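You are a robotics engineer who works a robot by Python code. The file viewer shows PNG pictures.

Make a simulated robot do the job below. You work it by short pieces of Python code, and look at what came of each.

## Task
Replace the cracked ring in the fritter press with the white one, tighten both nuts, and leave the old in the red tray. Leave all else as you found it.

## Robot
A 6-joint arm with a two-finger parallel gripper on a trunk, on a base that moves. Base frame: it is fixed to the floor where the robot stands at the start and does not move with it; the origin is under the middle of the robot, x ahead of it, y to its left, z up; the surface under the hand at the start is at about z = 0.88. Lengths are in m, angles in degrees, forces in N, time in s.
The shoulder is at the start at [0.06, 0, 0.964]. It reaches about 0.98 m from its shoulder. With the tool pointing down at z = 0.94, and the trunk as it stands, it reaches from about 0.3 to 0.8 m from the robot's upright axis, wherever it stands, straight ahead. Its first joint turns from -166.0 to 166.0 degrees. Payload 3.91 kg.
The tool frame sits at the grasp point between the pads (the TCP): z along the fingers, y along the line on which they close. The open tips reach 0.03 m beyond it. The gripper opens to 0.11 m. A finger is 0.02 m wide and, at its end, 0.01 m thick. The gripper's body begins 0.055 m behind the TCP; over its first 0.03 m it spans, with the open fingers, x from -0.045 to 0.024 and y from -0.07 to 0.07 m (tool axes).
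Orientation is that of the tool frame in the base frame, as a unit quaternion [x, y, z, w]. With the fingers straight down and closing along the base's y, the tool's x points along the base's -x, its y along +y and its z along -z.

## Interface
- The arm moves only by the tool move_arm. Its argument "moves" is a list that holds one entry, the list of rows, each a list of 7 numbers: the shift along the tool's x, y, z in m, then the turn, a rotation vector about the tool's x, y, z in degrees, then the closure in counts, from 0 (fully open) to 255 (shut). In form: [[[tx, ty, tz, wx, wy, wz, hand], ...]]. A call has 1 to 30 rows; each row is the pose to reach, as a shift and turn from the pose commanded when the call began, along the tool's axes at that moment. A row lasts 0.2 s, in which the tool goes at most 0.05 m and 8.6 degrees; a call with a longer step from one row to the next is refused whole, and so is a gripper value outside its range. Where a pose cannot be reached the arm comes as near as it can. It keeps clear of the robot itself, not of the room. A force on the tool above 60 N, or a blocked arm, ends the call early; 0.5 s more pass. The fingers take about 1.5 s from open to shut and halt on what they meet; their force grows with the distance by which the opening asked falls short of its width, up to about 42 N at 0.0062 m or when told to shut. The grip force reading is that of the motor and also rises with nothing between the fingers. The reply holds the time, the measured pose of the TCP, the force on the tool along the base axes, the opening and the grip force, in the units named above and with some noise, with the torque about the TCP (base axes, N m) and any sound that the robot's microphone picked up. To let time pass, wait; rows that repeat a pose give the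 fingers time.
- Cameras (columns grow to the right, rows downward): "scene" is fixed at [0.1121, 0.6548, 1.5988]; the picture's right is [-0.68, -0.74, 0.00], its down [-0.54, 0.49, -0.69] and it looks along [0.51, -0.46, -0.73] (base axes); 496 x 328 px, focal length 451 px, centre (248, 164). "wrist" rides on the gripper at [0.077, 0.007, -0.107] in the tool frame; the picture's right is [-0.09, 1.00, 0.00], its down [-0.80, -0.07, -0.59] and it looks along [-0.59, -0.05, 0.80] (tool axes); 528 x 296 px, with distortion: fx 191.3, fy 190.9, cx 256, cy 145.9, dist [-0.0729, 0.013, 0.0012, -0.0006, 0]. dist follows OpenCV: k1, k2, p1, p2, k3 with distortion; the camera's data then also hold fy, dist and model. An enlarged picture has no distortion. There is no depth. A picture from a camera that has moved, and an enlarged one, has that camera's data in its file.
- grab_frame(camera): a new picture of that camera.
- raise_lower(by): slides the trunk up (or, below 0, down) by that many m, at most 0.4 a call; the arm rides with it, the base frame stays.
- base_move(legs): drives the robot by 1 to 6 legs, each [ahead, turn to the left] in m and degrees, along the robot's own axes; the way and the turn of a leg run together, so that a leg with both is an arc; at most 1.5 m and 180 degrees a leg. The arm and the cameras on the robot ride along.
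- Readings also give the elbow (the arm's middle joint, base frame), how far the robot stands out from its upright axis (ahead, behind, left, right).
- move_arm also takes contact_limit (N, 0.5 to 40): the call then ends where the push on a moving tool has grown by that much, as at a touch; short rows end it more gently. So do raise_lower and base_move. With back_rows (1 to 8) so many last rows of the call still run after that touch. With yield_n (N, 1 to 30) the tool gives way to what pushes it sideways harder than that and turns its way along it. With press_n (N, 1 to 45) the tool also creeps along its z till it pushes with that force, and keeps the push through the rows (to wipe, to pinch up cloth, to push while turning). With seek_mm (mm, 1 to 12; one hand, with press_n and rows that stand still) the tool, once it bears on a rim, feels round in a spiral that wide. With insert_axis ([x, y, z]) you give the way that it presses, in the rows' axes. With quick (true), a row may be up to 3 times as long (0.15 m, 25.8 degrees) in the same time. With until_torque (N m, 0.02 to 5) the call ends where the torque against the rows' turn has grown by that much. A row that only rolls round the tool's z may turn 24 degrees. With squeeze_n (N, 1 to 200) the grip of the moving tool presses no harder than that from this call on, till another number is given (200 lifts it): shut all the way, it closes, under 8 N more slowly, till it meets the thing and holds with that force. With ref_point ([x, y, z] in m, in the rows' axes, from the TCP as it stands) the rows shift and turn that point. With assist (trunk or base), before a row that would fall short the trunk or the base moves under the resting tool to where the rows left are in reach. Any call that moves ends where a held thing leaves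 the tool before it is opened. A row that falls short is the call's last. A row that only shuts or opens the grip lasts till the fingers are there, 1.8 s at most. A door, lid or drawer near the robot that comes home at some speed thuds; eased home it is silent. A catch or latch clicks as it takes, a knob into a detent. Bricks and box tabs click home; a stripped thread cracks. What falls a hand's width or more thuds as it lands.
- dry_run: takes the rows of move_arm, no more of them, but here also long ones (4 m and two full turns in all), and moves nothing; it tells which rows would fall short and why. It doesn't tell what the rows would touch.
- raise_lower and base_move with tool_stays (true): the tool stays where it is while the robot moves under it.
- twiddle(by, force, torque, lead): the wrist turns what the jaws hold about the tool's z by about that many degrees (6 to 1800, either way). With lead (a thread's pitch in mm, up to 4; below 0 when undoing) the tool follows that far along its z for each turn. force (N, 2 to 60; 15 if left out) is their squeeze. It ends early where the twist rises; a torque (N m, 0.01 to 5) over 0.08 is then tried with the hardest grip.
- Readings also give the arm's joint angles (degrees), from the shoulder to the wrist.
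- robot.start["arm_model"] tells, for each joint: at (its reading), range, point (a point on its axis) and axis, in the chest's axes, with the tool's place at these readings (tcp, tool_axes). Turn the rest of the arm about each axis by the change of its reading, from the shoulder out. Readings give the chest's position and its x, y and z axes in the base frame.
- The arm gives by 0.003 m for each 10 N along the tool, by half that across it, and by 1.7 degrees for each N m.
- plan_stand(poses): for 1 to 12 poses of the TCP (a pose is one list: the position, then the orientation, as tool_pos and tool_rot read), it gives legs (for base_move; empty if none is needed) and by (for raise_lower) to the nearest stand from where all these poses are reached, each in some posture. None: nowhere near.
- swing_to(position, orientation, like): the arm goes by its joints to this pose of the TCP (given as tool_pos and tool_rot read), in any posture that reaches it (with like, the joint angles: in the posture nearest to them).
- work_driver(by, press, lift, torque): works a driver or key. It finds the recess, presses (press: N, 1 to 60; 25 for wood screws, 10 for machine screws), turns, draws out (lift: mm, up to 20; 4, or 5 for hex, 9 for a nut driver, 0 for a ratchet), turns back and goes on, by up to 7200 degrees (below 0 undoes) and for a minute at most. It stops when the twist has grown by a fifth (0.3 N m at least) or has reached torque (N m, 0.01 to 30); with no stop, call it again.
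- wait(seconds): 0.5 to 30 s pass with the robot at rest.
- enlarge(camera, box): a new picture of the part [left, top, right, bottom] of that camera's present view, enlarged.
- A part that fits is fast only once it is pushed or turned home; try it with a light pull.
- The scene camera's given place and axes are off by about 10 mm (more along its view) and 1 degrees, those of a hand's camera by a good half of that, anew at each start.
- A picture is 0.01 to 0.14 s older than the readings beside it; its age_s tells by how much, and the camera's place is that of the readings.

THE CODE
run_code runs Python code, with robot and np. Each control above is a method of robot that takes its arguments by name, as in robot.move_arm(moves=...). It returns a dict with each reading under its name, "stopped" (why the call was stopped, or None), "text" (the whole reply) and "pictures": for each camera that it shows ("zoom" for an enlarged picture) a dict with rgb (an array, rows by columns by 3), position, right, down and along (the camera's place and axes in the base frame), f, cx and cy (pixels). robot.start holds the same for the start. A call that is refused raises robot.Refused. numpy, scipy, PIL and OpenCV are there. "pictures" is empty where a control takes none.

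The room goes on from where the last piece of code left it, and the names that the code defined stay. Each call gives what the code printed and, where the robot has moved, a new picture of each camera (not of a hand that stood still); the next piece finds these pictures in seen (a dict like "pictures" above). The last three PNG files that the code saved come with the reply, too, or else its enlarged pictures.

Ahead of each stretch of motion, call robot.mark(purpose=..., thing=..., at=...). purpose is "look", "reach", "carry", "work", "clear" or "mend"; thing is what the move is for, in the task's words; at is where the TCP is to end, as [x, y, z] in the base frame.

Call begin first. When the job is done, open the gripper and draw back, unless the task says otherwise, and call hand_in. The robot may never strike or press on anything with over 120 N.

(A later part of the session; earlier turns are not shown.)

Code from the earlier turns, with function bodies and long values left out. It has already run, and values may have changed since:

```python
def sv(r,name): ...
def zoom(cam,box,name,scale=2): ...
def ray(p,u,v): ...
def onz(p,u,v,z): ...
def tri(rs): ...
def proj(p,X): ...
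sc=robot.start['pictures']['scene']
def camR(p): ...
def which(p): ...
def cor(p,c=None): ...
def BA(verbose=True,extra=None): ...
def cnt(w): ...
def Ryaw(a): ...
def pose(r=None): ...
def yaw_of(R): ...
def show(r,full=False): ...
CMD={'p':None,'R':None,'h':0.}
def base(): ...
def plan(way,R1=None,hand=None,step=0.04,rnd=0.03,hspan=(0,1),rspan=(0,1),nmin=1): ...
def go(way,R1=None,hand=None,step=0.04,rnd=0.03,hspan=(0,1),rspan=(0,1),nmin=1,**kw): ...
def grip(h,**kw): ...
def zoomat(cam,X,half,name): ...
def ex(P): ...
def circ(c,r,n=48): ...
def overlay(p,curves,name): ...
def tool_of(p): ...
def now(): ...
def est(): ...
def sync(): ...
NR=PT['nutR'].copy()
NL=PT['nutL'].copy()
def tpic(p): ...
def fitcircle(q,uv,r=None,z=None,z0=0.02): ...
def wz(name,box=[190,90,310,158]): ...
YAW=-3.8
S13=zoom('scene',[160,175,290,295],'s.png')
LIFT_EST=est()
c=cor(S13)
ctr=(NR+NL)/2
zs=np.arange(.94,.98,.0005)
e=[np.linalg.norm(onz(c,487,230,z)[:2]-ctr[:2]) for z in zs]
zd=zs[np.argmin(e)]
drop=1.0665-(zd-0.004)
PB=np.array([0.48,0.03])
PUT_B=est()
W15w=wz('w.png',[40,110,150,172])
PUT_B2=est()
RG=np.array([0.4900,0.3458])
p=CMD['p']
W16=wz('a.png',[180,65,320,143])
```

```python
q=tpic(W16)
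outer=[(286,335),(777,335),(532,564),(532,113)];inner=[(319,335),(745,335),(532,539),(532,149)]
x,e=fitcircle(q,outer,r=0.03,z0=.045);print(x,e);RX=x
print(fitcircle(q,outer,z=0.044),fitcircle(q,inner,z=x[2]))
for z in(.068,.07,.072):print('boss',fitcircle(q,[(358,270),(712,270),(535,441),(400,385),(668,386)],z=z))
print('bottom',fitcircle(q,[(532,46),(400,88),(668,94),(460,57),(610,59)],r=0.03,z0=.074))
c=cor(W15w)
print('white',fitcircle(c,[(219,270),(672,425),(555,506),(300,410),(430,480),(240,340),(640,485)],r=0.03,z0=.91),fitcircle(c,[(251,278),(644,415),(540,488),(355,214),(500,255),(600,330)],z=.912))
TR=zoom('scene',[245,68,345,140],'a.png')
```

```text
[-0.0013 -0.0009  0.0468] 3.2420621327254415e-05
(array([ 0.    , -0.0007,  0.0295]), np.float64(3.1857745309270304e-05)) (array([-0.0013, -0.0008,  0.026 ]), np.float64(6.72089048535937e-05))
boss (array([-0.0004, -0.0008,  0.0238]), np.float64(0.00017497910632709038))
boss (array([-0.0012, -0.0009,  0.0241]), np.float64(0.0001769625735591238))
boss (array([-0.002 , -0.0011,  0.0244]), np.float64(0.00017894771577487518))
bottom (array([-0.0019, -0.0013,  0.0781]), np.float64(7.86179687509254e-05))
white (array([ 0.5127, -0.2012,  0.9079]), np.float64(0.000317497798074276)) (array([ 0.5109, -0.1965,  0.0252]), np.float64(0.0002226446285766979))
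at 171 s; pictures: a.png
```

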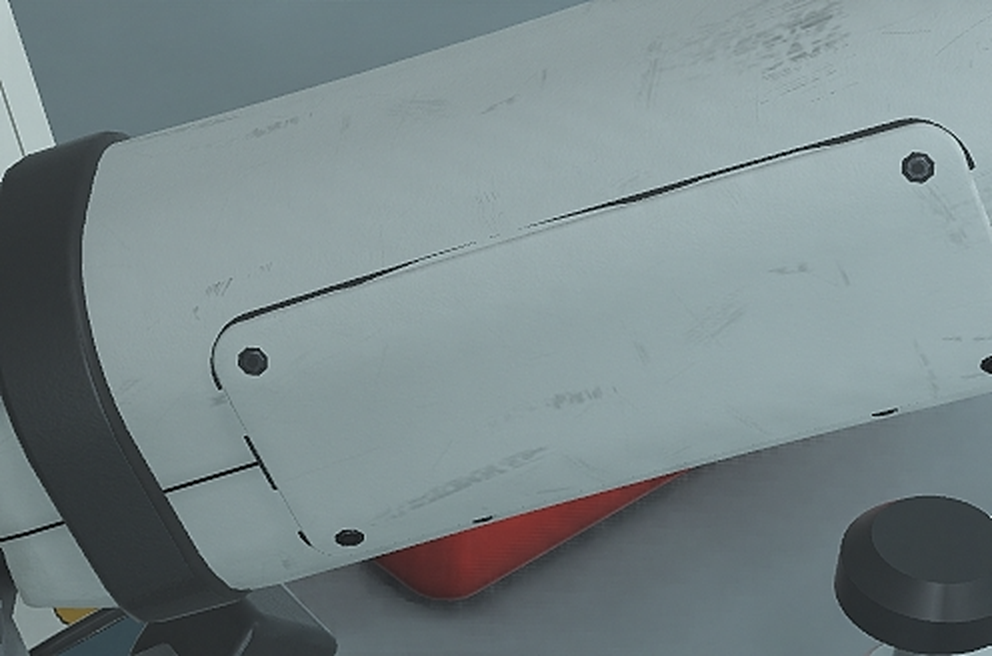

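```python
c=cor(sc)
TC=np.array([onz(c,*uv,0.91) for uv in [(256,103),(300,78),(335,100),(291,126)]]);print(TC,TC.mean(0))
tg=CMD['p']+CMD['R']@np.array([-0.0012,-0.0009,0])+[0,0,-.033]
r=go([tg],hand=cnt(0.074),step=0.015)
W17=wz('a.png',[180,75,320,153])
grip(255,squeeze_n=14)
RING_CMD=(CMD['p'].copy(),CMD['R'].copy());RING_EST=est();print(RING_CMD,RING_EST)
W18=wz('a.png',[180,75,320,153]);W18b=wz('b.png',[120,0,400,157])
S18=zoom('scene',[185,195,270,255],'s.png')
robot.mark(purpose='carry',thing='cracked ring',at=[*map(float,TC.mean(0)[:2]),0.927])
r=go([CMD['p']+[0,0,.014]],step=0.005,contact_limit=8)
W19b=wz('b.png',[120,0,400,157]);W19=wz('c.png',[180,75,320,153]);RING_EST2=est()
S19=zoom('scene',[185,195,270,255],'s.png')
```

```text
[[ 0.7198  0.0429  0.91  ]
 [ 0.718  -0.1127  0.91  ]
 [ 0.5995 -0.1098  0.91  ]
 [ 0.606   0.0407  0.91  ]] [ 0.6608 -0.0347  0.91  ]
t 171.5 p [0.4895 0.3455 0.941 ] yaw 86.3 z [ 0.0056 -0.003  -1.    ] F [0.3, 0.3, 0.3] M [0.04, -0.01, 0.01] w 0.0738 g 0.1 j [-38.9, 26.8, 0.0, 94.1, -0.3, 58.9, -47.3] stop None ["joints allow a turn about the tool's z of: [220.0, -120.0]"]
t 173.3 p [0.4898 0.3456 0.9412] yaw 86.3 z [ 0.0056 -0.003  -1.    ] F [-0.2, -1.4, 0.3] M [-0.01, 0.01, 0.04] w 0.0587 g 12.1 j [-38.8, 26.9, 0.0, 94.0, -0.3, 58.9, -47.3] stop None ['mean force: [0.02, -0.12, 0.23]', "joints allow a turn about the tool's z of: [220.0, -120.0]"]
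(array([0.491 , 0.3469, 0.942 ]), array([[-0.0663, -0.9978,  0.    ],
       [-0.9978,  0.0663,  0.    ],
       [ 0.    ,  0.    , -1.    ]])) (array([0.4901, 0.3457, 0.9412]), array([[-0.0647, -0.9979,  0.0062],
       [-0.9979,  0.0647, -0.0022],
       [ 0.0018, -0.0064, -1.    ]]))
t 174.4 p [0.4912 0.3458 0.9547] yaw 86.3 z [ 0.0056 -0.003  -1.    ] F [0.0, 0.4, 0.2] M [-0.02, 0.02, 0.02] w 0.0587 g 12.0 j [-38.9, 26.1, 0.0, 93.1, -0.3, 60.6, -47.2] stop None ["joints allow a turn about the tool's z of: [220.0, -120.0]"]
at 174 s; pictures: scene, wrist, b.png, c.png, s.png
```

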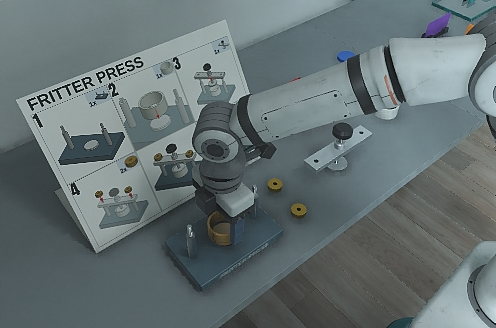

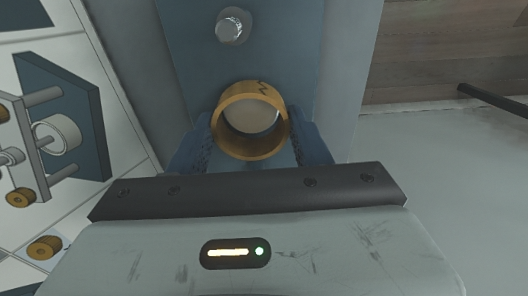

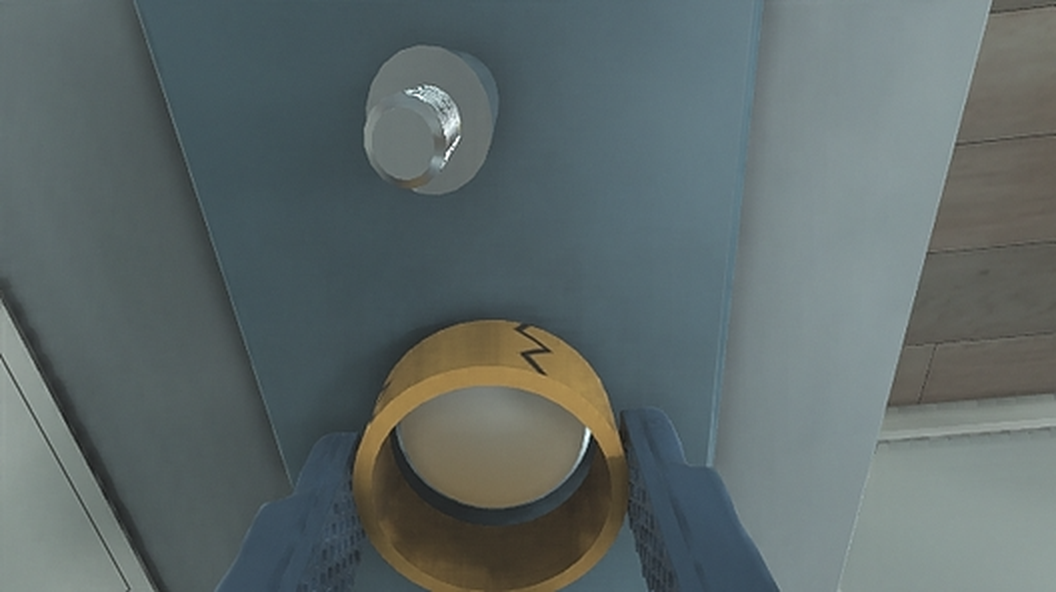

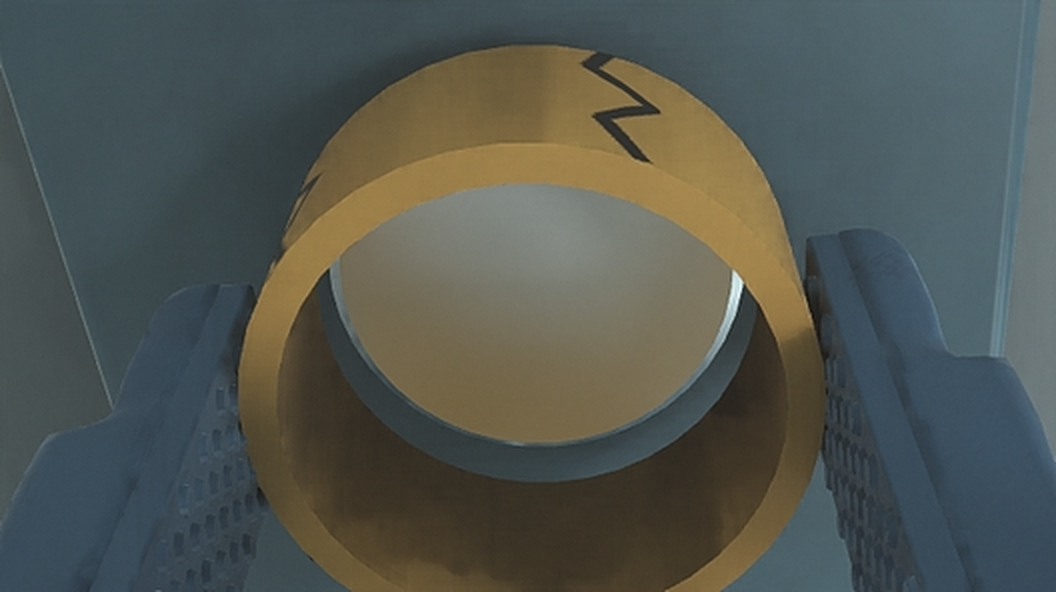

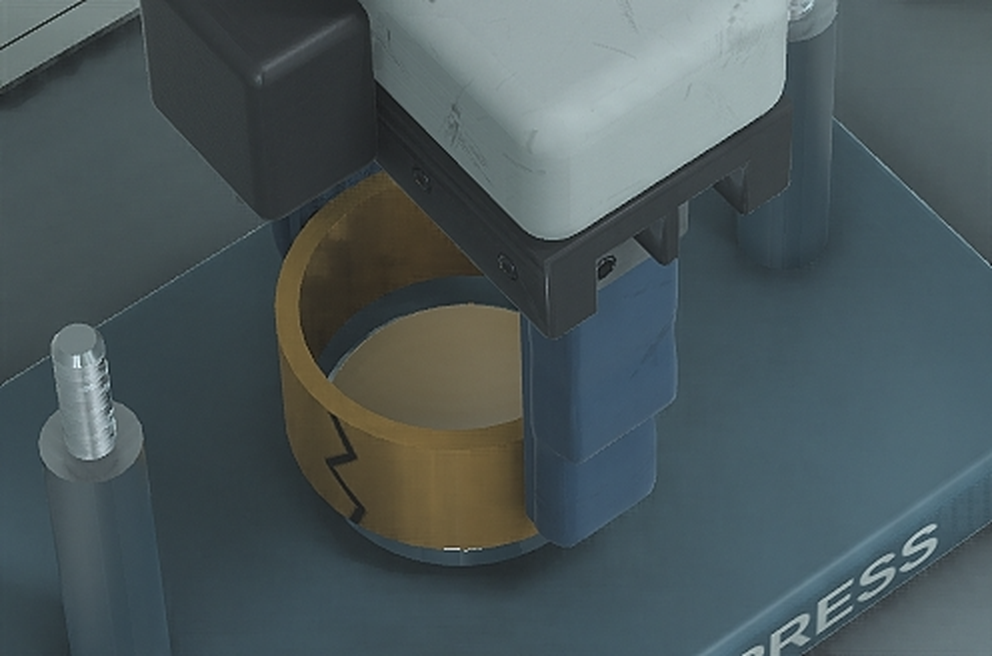

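```python
TP=TC.mean(0)[:2];p=CMD['p']
r=go([[p[0],p[1],1.065],[TP[0],TP[1],1.065],[TP[0],TP[1],0.965]],step=0.04,rnd=0.028)
W20=wz('a.png',[130,30,370,165])
S20=zoom('scene',[245,68,345,140],'s.png')
```

```text
t 178.9 p [ 0.6627 -0.0351  0.9643] yaw 86.3 z [ 0.0056 -0.003  -1.    ] F [0.8, 0.3, -0.3] M [0.01, 0.0, 0.0] w 0.0587 g 12.2 j [3.3, 32.5, 0.0, 80.8, -0.1, 66.4, -89.5] stop None ["joints allow a turn about the tool's z of: [260.0, -80.0]"]
at 179 s; pictures: scene, wrist, a.png, s.png
```

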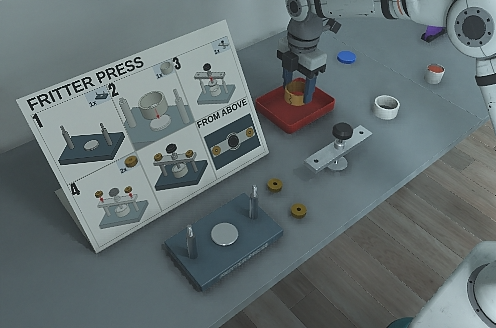

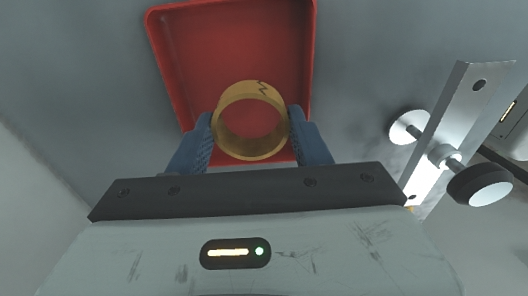

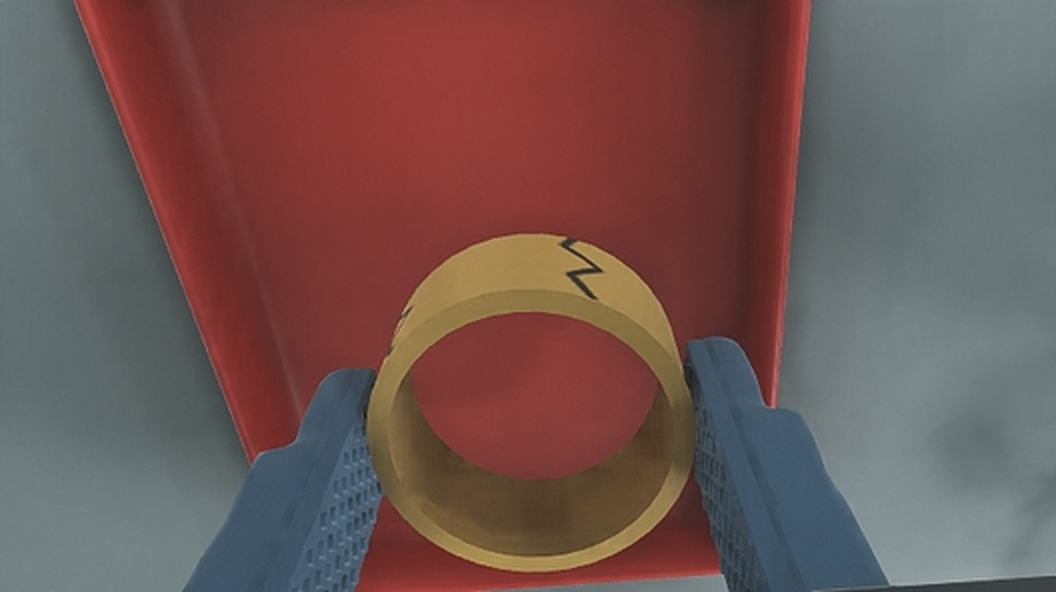

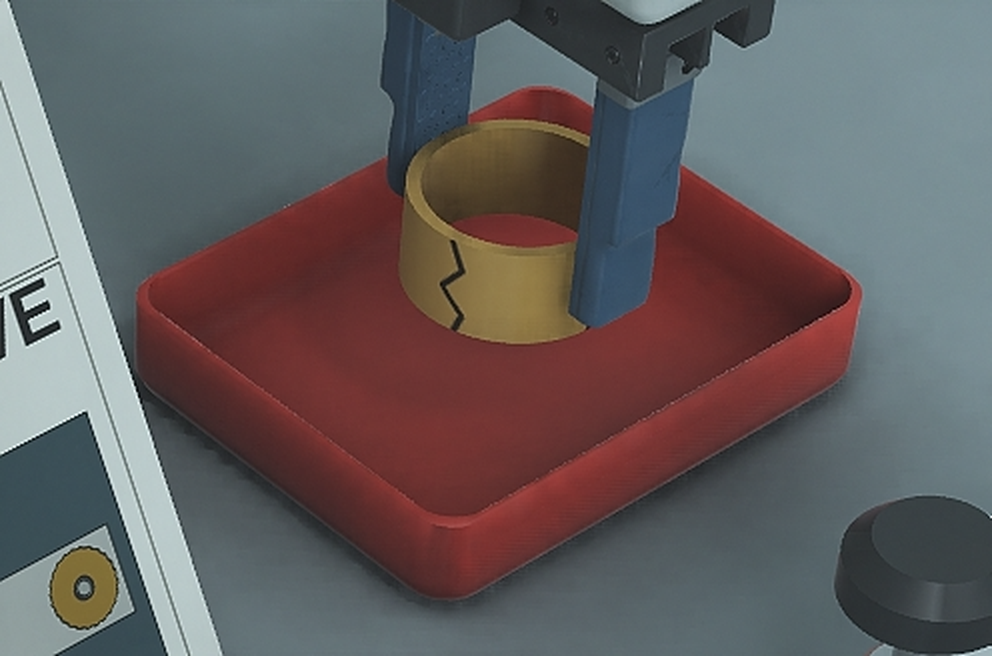

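```python
q=tpic(W20);a=onz(q,200,340,.057);b=onz(q,783,320,.057);print(a,b)
p=CMD['p']+CMD['R']@np.array([0,(a[1]+b[1])/2,0])
r=go([[p[0],p[1],0.936]],step=0.02)
r=go([[p[0],p[1],0.915]],step=0.003,contact_limit=3)
assert r['stopped'] and r['tool_pos'][2]<0.934
sync()
robot.mark(purpose='clear',thing='cracked ring',at=[float(p[0]),float(p[1]),0.98])
grip(cnt(0.074))
WR=np.array([0.5115,-0.1995])
robot.mark(purpose='reach',thing='white ring',at=[*map(float,WR),0.923])
p=CMD['p']
r=go([[p[0],p[1],0.985],[WR[0],WR[1],0.985],[WR[0],WR[1],0.955]],Ryaw(YAW+90),cnt(0.08),step=0.04,rnd=0.022,hspan=(.3,.8))
W21=wz('a.png',[180,65,320,143])
```

```text
[ 0.0077 -0.0756  0.057 ] [0.0008 0.0558 0.057 ]
t 179.8 p [ 0.6712 -0.0354  0.935 ] yaw 86.3 z [ 0.0056 -0.003  -1.    ] F [1.9, -0.5, -0.6] M [-0.02, 0.01, 0.03] w 0.0587 g 11.8 j [3.3, 35.4, 0.0, 80.5, -0.1, 63.8, -89.5] stop None ["joints allow a turn about the tool's z of: [260.0, -80.0]"]
t 181.8 p [ 0.6719 -0.0351  0.9222] yaw 86.3 z [ 0.0056 -0.003  -1.    ] F [0.6, -1.0, 1.4] M [0.04, 0.02, 0.02] w 0.0587 g 12.7 j [3.3, 36.1, 0.0, 81.3, -0.1, 62.3, -89.5] stop stopped in row 8: the force on the tool changed by as much as was asked; the commanded pose now lies on the row's line, as far along as the tool got ["joints allow a turn about the tool's z of: [260.0, -80.0]", "stopped in row 8: the force on the tool changed by as much as was asked; the commanded pose now lies on the row's line, as far along as the tool got"]
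t 182.3 p [ 0.6721 -0.0351  0.9218] yaw 86.3 z [ 0.0056 -0.003  -1.    ] F [0.0, -0.3, 0.0] M [0.0, 0.01, 0.01] w 0.0739 g 0.0 j [3.3, 36.1, 0.0, 81.3, -0.1, 62.3, -89.5] stop None ['mean force: [0.16, -0.07, 0.26]', "joints allow a turn about the tool's z of: [260.0, -80.0]"]
t 185.0 p [ 0.512  -0.2016  0.9534] yaw 86.4 z [-0.0015 -0.0014 -1.    ] F [-0.2, 0.3, -0.7] M [0.01, 0.01, 0.03] w 0.0789 g 0.0 j [24.0, 18.6, 0.0, 104.6, -0.1, 56.8, -110.2] stop None ["joints allow a turn about the tool's z of: [280.0, -60.0]"]
at 185 s; pictures: scene, wrist, a.png
```

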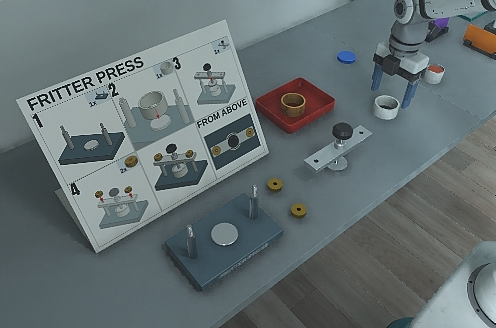

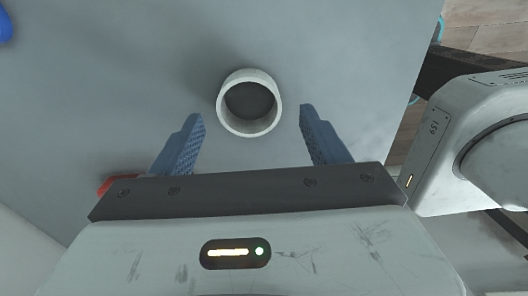

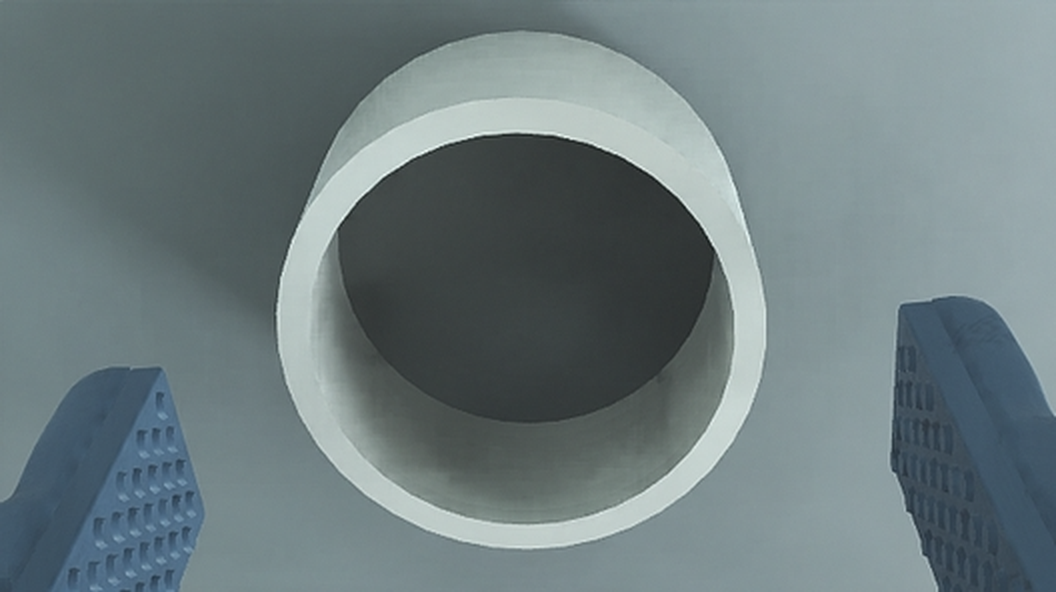

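```python
q=tpic(W21)
x,e=fitcircle(q,[(277,320),(766,320),(524,549),(521,97)],r=0.03,z0=.045);print(x,e)
xo,e=fitcircle(tpic(W19),[(239,385),(825,385),(532,142),(308,556),(760,553)],r=0.03,z0=.015);print(xo,e)
d=x-xo; d[1]=x[1]
assert np.abs(d[:2]).max()<.005 and .028<d[2]<.037
r=go([CMD['p']+CMD['R']@d],hand=cnt(0.074),step=0.015)
grip(255,squeeze_n=20)
W22=wz('a.png',[180,75,320,153])
```

```text
[ 0.     -0.002   0.0486] 4.1575645023081884e-05
[-0.001  -0.0003  0.0133] 0.00010241448859813263
t 186.3 p [ 0.5121 -0.2008  0.9204] yaw 86.4 z [-0.0015 -0.0014 -1.    ] F [0.5, -0.5, 0.5] M [-0.01, -0.03, 0.0] w 0.073 g 0.0 j [23.8, 21.2, 0.0, 106.9, -0.2, 52.0, -110.0] stop None ["joints allow a turn about the tool's z of: [280.0, -60.0]"]
t 187.8 p [ 0.512  -0.2005  0.9204] yaw 86.4 z [-0.0028  0.0001 -1.    ] F [0.2, 0.0, -0.4] M [0.0, 0.02, -0.02] w 0.0576 g 20.8 j [23.9, 21.2, 0.0, 106.8, -0.2, 52.1, -110.1] stop None ['mean force: [-0.06, -0.04, 0.12]', "joints allow a turn about the tool's z of: [280.0, -60.0]"]
at 188 s; pictures: scene, wrist, a.png
```

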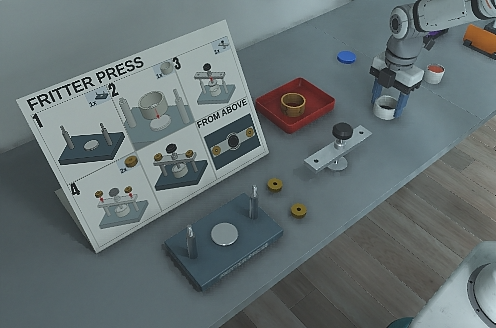

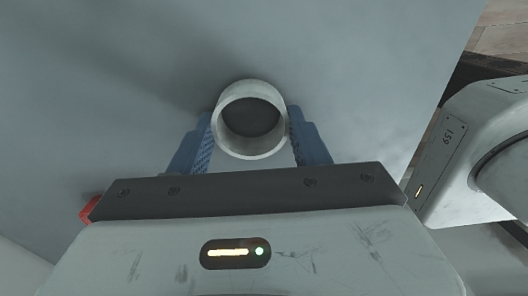

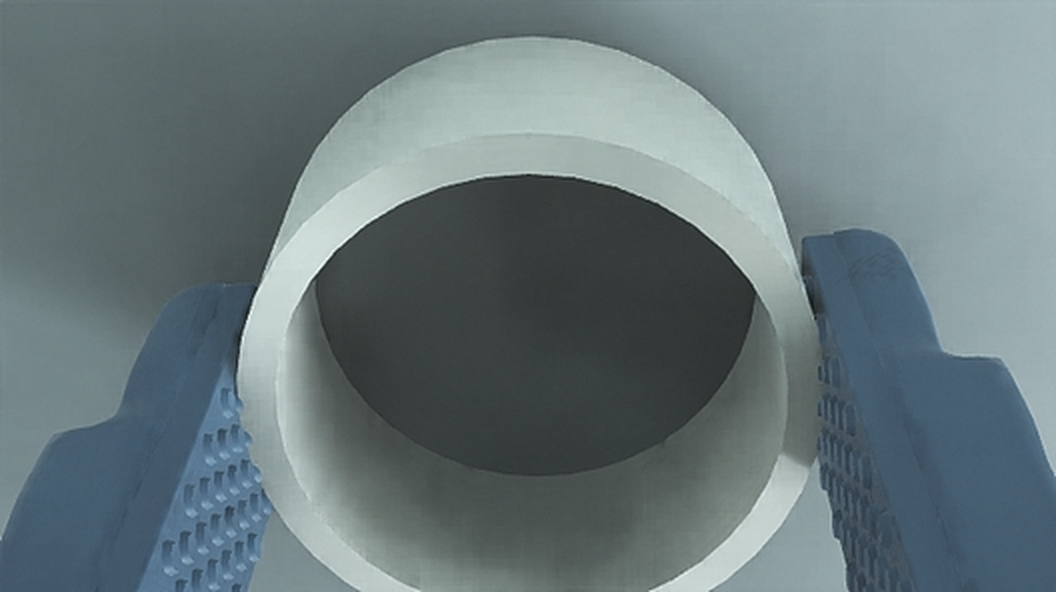

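```python
robot.mark(purpose='carry',thing='white ring',at=[0.4905,0.3462,0.942])
print(CMD['p'],est()[0])
p=CMD['p'];T=np.array([0.4907,0.3467])
r=go([[p[0],p[1],1.065],[T[0],T[1],1.065],[T[0],T[1],0.957]],step=0.045,rnd=0.028)
print(est(),RING_EST2)
W23b=wz('b.png',[120,0,400,157]);W23=wz('c.png',[180,75,320,153])
S23=zoom('scene',[185,195,270,255],'s.png')
```

```text
[ 0.5134 -0.2007  0.9197] [ 0.5126 -0.2005  0.9209]
t 192.9 p [0.4899 0.3445 0.9578] yaw 86.4 z [-0.0028  0.0001 -1.    ] F [-0.3, -0.4, -0.5] M [0.03, -0.01, -0.04] w 0.0576 g 20.0 j [-38.6, 25.9, 0.0, 92.8, 0.0, 61.5, -47.7] stop None ["joints allow a turn about the tool's z of: [220.0, -120.0]"]
(array([0.4891, 0.3438, 0.9586]), array([[-0.0646, -0.9979, -0.0025],
       [-0.9979,  0.0646, -0.    ],
       [ 0.0002,  0.0025, -1.    ]])) (array([0.4908, 0.3458, 0.9553]), array([[-0.065 , -0.9979,  0.0064],
       [-0.9979,  0.065 , -0.0006],
       [ 0.0002, -0.0064, -1.    ]]))
at 193 s; pictures: scene, wrist, b.png, c.png, s.png
```

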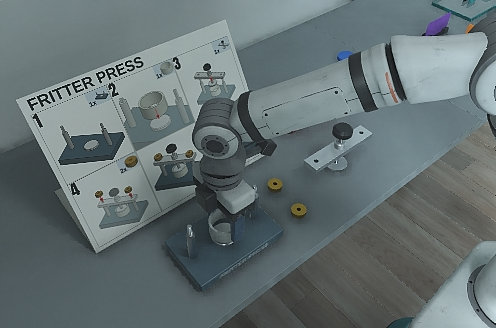

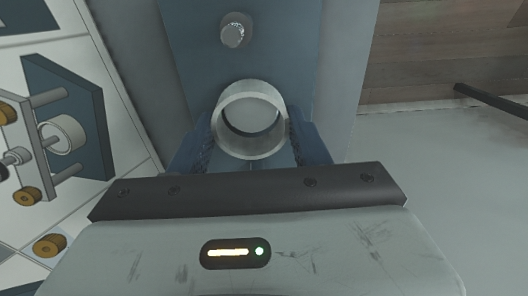

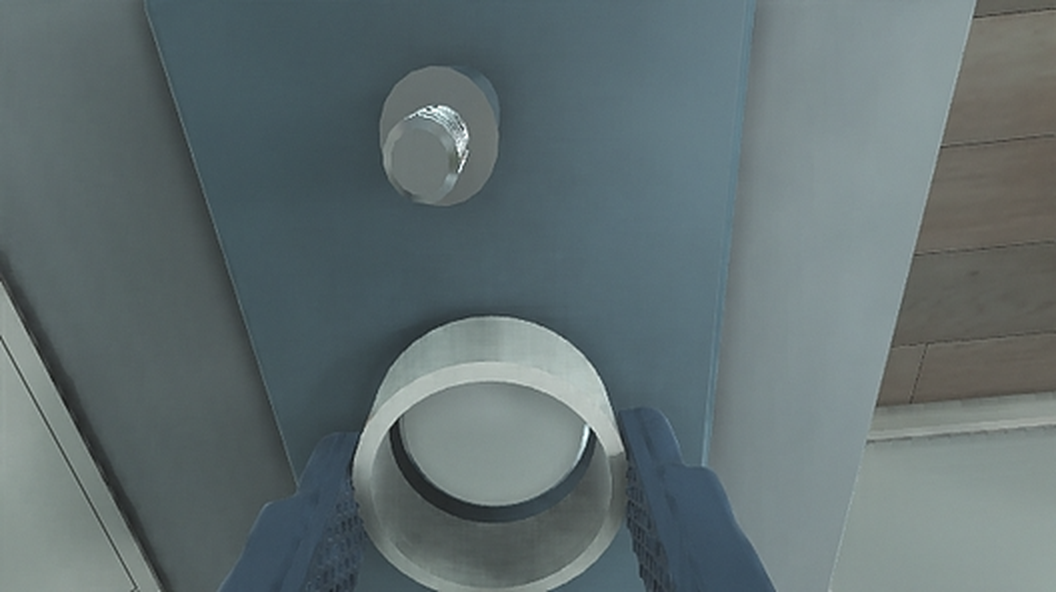

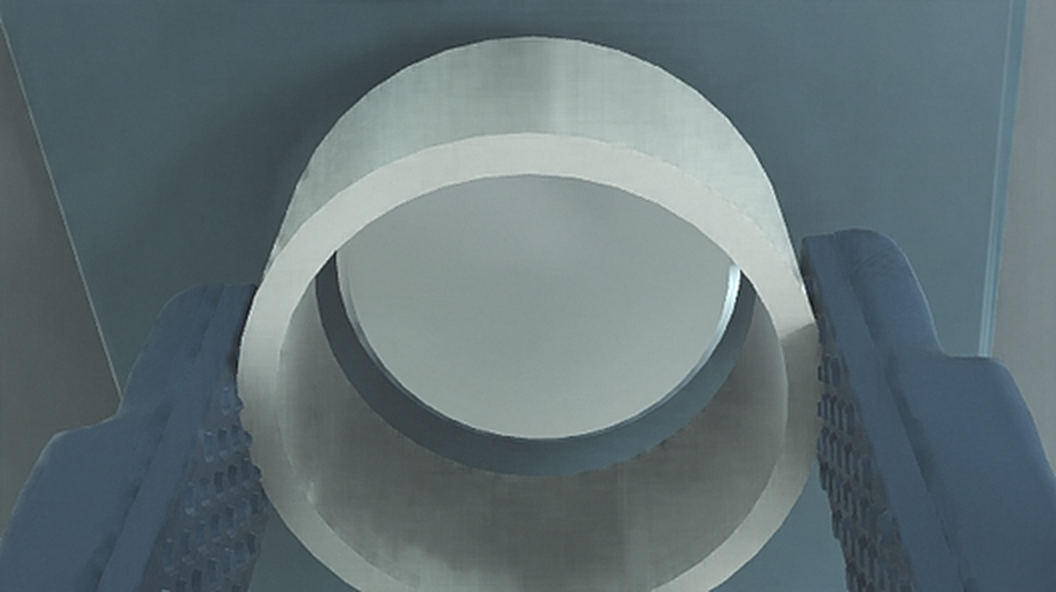

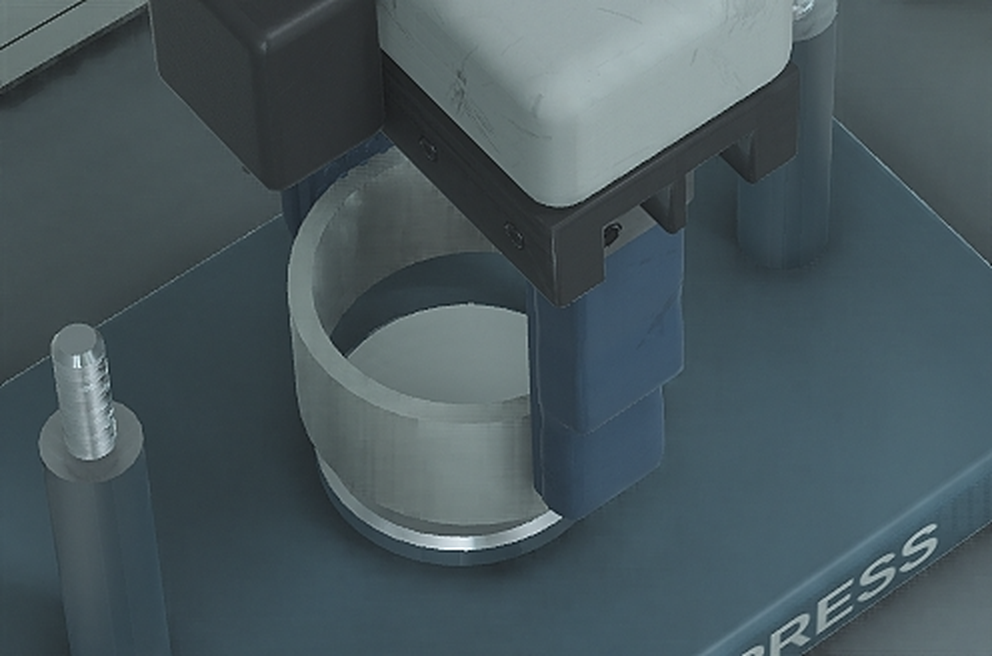

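```python
c=cor(S23)
P=np.array([0.4885,0.3465,0.942])
J=np.array([(proj(c,P+e*.001)-proj(c,P))[0] for e in np.eye(3)]).T;print(J)
old=[(276,305),(450,447),(320,410),(300,235),(380,440)];new=[(288,280),(462,422),(332,385),(312,210),(392,415)]
print('old top',fitcircle(c,old,r=.03,z0=.94)); print('new top',fitcircle(c,new,r=.03,z0=.94))
for nm,pic,pb,boss,rb,stud,post in(('old',W19,W19b,[(340,275),(731,275),(536,441),(400,391),(670,392)],[(538,482),(400,435),(680,432),(340,360),(742,350)],(401,139),(428,120)),('new',W23,W23b,[(346,270),(727,270),(536,437),(400,383),(670,386)],[(538,475),(400,430),(680,423),(340,358),(741,343)],(419,159),(439,135))):
    q=tpic(pic)
    z=0.0133+.03+.014-.005+(0.0035 if nm=='new' else 0)
    print(nm,'boss',fitcircle(q,boss,z=z),fitcircle(q,boss,r=.0241,z0=z),'ringbottom',fitcircle(q,rb,z=.0435))
    print('stud',onz(tpic(pb),*stud,z-.085),onz(tpic(pb),*post,z-.061))
print(fitcircle(tpic(W23),[(238,380),(823,380),(532,133),(308,552),(760,546)],r=0.03,z0=.015))
```

```text
[[-4.0087 -4.6266 -0.1175]
 [-3.676   3.3413 -3.6497]]
old top (array([0.5183, 0.3246, 0.8864]), np.float64(0.0003218940193679818))
new top (array([0.5184, 0.3217, 0.8909]), np.float64(0.00033766886905024014))
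old boss (array([-0.0024, -0.0007,  0.0247]), np.float64(7.692269069532863e-05)) (array([-0.0006, -0.0005,  0.0483]), np.float64(7.506384825868538e-05)) ringbottom (array([-0.0021, -0.0002,  0.0259]), np.float64(0.00010401202158233278))
stud [ 0.0697 -0.0013 -0.0327] [ 0.0702 -0.0008 -0.0087]
new boss (array([-0.0041, -0.0008,  0.0245]), np.float64(8.28647360726807e-05)) (array([-0.0028, -0.0006,  0.053 ]), np.float64(8.145870339590778e-05)) ringbottom (array([-0.0009, -0.0003,  0.026 ]), np.float64(0.00014035124625448665))
stud [ 0.0676 -0.0002 -0.0292] [ 0.0682  0.0001 -0.0052]
(array([-0.0003, -0.0004,  0.0136]), np.float64(9.297425168593205e-05))
at 193 s; pictures: none, as the robot has not moved
```

```python
p=CMD['p']+[0,0.003,0]
r=go([p+[0,0,-.005],p+[0,0,-.021]],step=0.003,rnd=0.002,contact_limit=6)
print(est(),RING_EST)
W24=wz('c.png',[180,75,320,153])
S24=zoom('scene',[185,195,270,255],'s.png')
overlay(S18,[],'o.png')
```

```text
t 195.0 p [0.4903 0.3472 0.9466] yaw 86.4 z [-0.0017 -0.0098 -1.    ] F [-0.1, -3.6, -1.1] M [-0.14, 0.03, 0.01] w 0.0578 g 20.3 j [-39.1, 27.1, 0.0, 92.9, -0.5, 60.5, -46.9] stop stopped in row 8: the force on the tool changed by as much as was asked; the commanded pose now lies on the row's line, as far along as the tool got ["joints allow a turn about the tool's z of: [220.0, -120.0]", "stopped in row 8: the force on the tool changed by as much as was asked; the commanded pose now lies on the row's line, as far along as the tool got"]
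(array([0.4905, 0.3477, 0.9461]), array([[-0.0642, -0.9979, -0.0024],
       [-0.9979,  0.0643, -0.0101],
       [ 0.0102,  0.0018, -0.9999]])) (array([0.4901, 0.3457, 0.9412]), array([[-0.0647, -0.9979,  0.0062],
       [-0.9979,  0.0647, -0.0022],
       [ 0.0018, -0.0064, -1.    ]]))
at 195 s; pictures: scene, wrist, c.png, s.png, o.png
```

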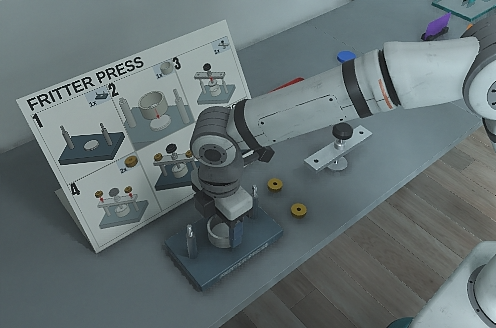

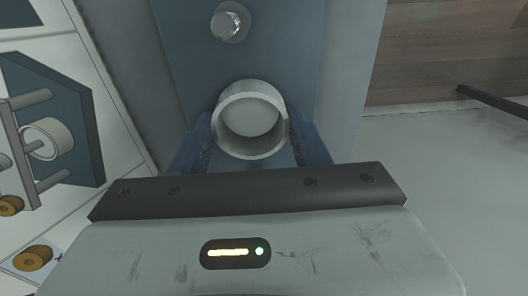

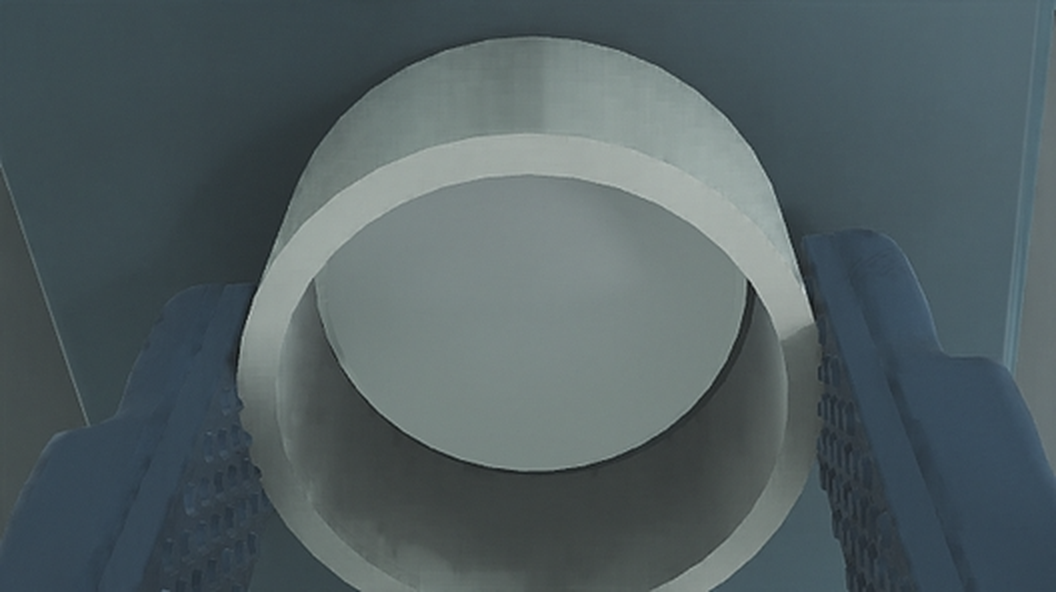

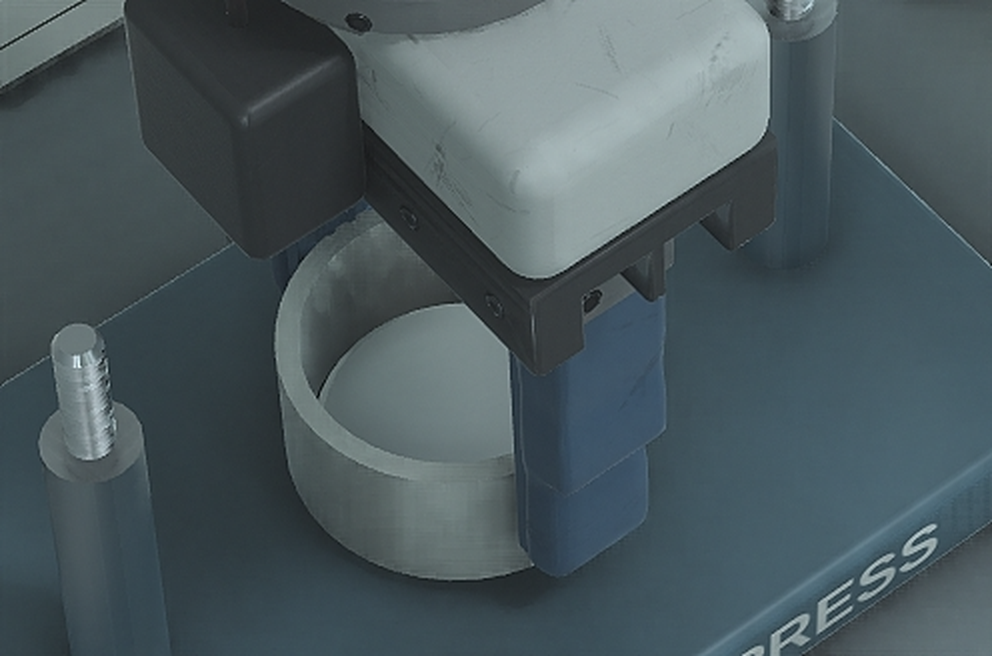

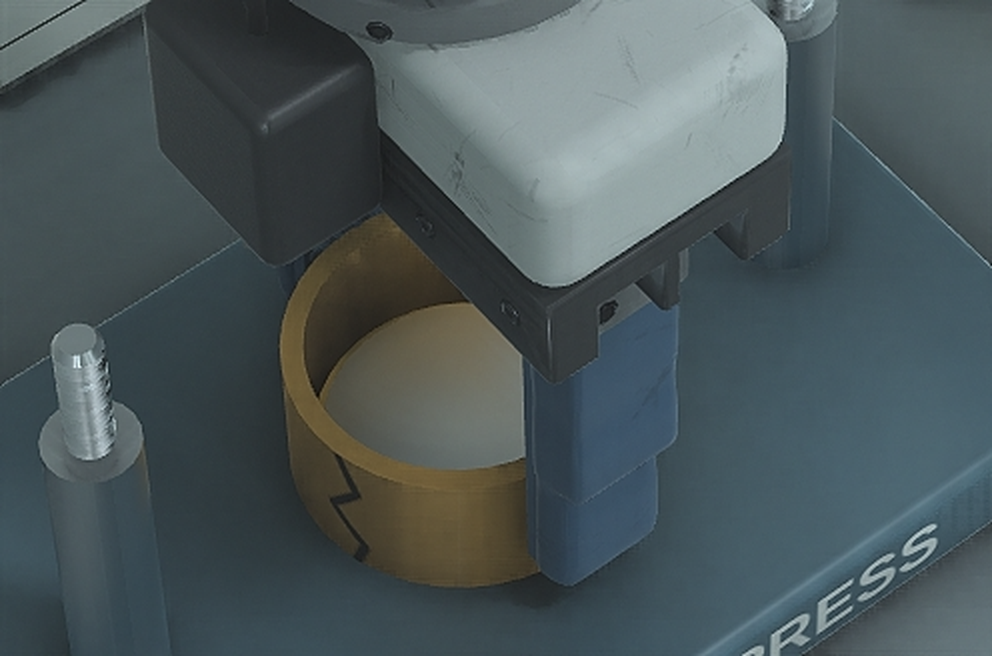

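```python
sync();p=CMD['p']+[0.0003,-0.0013,0]
robot.mark(purpose='work',thing='white ring',at=[0.4905,0.3462,0.942])
r=go([p+[0,0,-.0005],p+[0,0,-.009]],step=0.0018,rnd=0.0005,contact_limit=8)
print(est(),RING_EST)
W25=wz('c.png',[180,75,320,153])
S25=zoom('scene',[185,195,270,255],'s.png')
overlay(W18,[],'o.png')
```

```text
t 197.1 p [0.4904 0.3468 0.9411] yaw 86.4 z [-0.0015 -0.0014 -1.    ] F [0.0, -0.9, 1.8] M [-0.02, -0.01, 0.01] w 0.0578 g 20.4 j [-38.8, 27.1, 0.0, 93.5, 0.1, 59.4, -47.5] stop stopped in row 8: the force on the tool changed by as much as was asked; the commanded pose now lies on the row's line, as far along as the tool got ["joints allow a turn about the tool's z of: [220.0, -120.0]", "stopped in row 8: the force on the tool changed by as much as was asked; the commanded pose now lies on the row's line, as far along as the tool got"]
(array([0.4915, 0.3472, 0.9422]), array([[-0.0654, -0.9979, -0.0015],
       [-0.9979,  0.0654,  0.0005],
       [-0.0004,  0.0016, -1.    ]])) (array([0.4901, 0.3457, 0.9412]), array([[-0.0647, -0.9979,  0.0062],
       [-0.9979,  0.0647, -0.0022],
       [ 0.0018, -0.0064, -1.    ]]))
at 197 s; pictures: scene, wrist, c.png, s.png, o.png
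```

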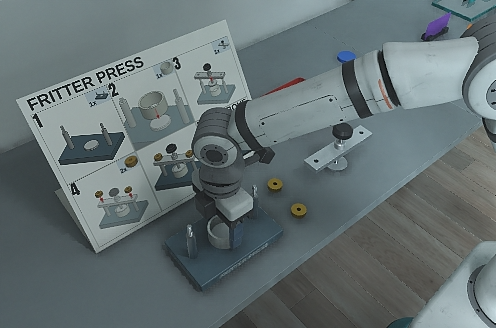

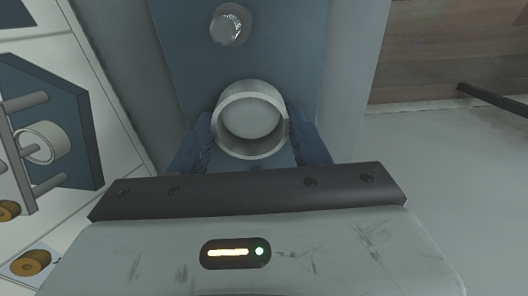

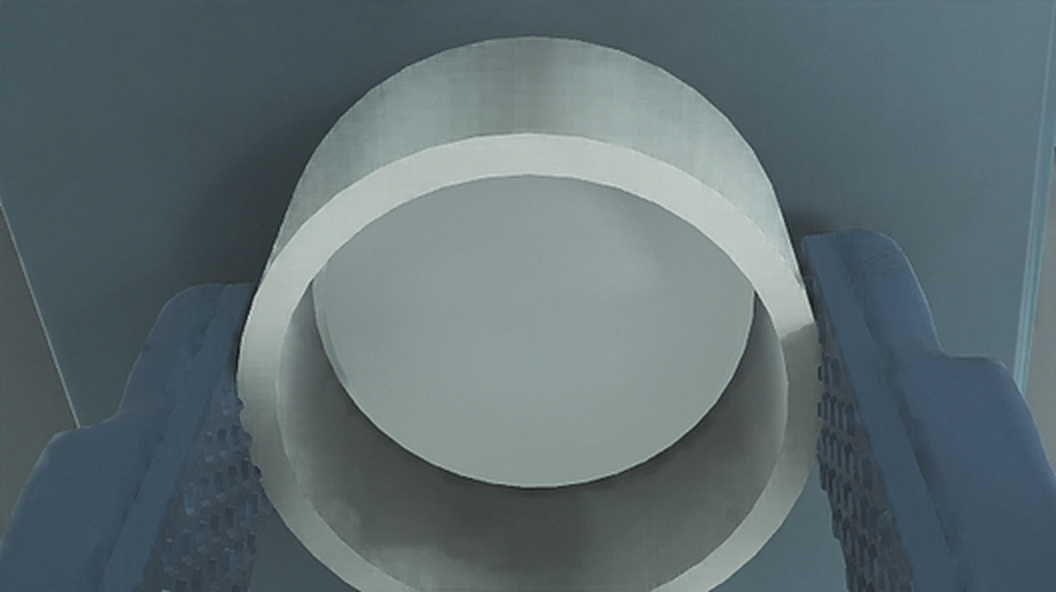

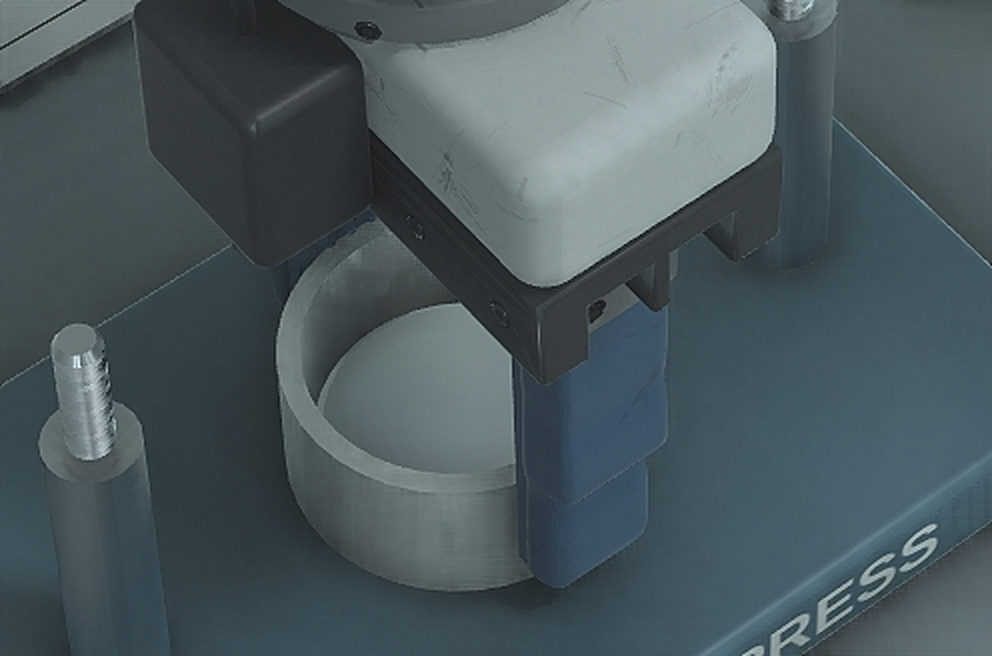

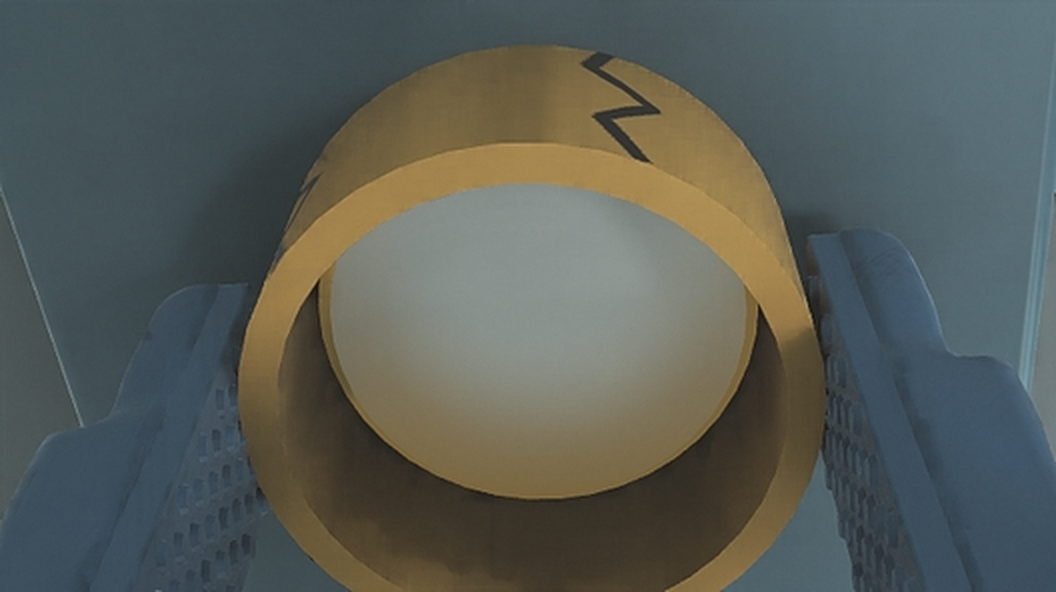

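```python
sync()
robot.mark(purpose='clear',thing='white ring',at=[0.4905,0.3465,1.05])
grip(cnt(0.074))
B=(PUT_B[0]+PUT_B2[0])/2
robot.mark(purpose='reach',thing='crossbar of the fritter press',at=[*map(float,B)])
p=CMD['p']
r=go([[p[0],p[1],1.06],[B[0],B[1],1.06],[B[0],B[1],1.007]],Ryaw(YAW),cnt(0.062),step=0.04,rnd=0.025,rspan=(0.2,0.88),hspan=(0.3,0.7))
print(est())
W26=wz('a.png',[180,80,320,158]);W26b=wz('b.png',[110,30,400,190])
S26=zoom('scene',[160,175,290,295],'s.png')
```

```text
t 197.9 p [0.4905 0.3469 0.9408] yaw 86.4 z [-0.0015 -0.0014 -1.    ] F [0.0, 0.9, -0.3] M [0.03, 0.01, 0.02] w 0.0738 g 0.0 j [-38.8, 27.2, 0.0, 93.6, 0.1, 59.4, -47.5] stop None ['mean force: [0.1, 0.02, 0.41]', "joints allow a turn about the tool's z of: [220.0, -120.0]"]
t 202.7 p [0.478  0.031  1.0062] yaw -4.1 z [-0.0019  0.0021 -1.    ] F [0.3, -0.2, 0.6] M [0.02, 0.0, 0.01] w 0.062 g 0.0 j [-4.3, 5.8, 0.0, 113.3, 0.1, 61.0, 8.2] stop None ["joints allow a turn about the tool's z of: [160.0, -180.0]"]
(array([0.478 , 0.0319, 1.0065]), array([[-0.9975,  0.0704, -0.0012],
       [ 0.0704,  0.9975,  0.0029],
       [ 0.0014,  0.0028, -1.    ]]))
at 203 s; pictures: scene, wrist, a.png, b.png, s.png
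```

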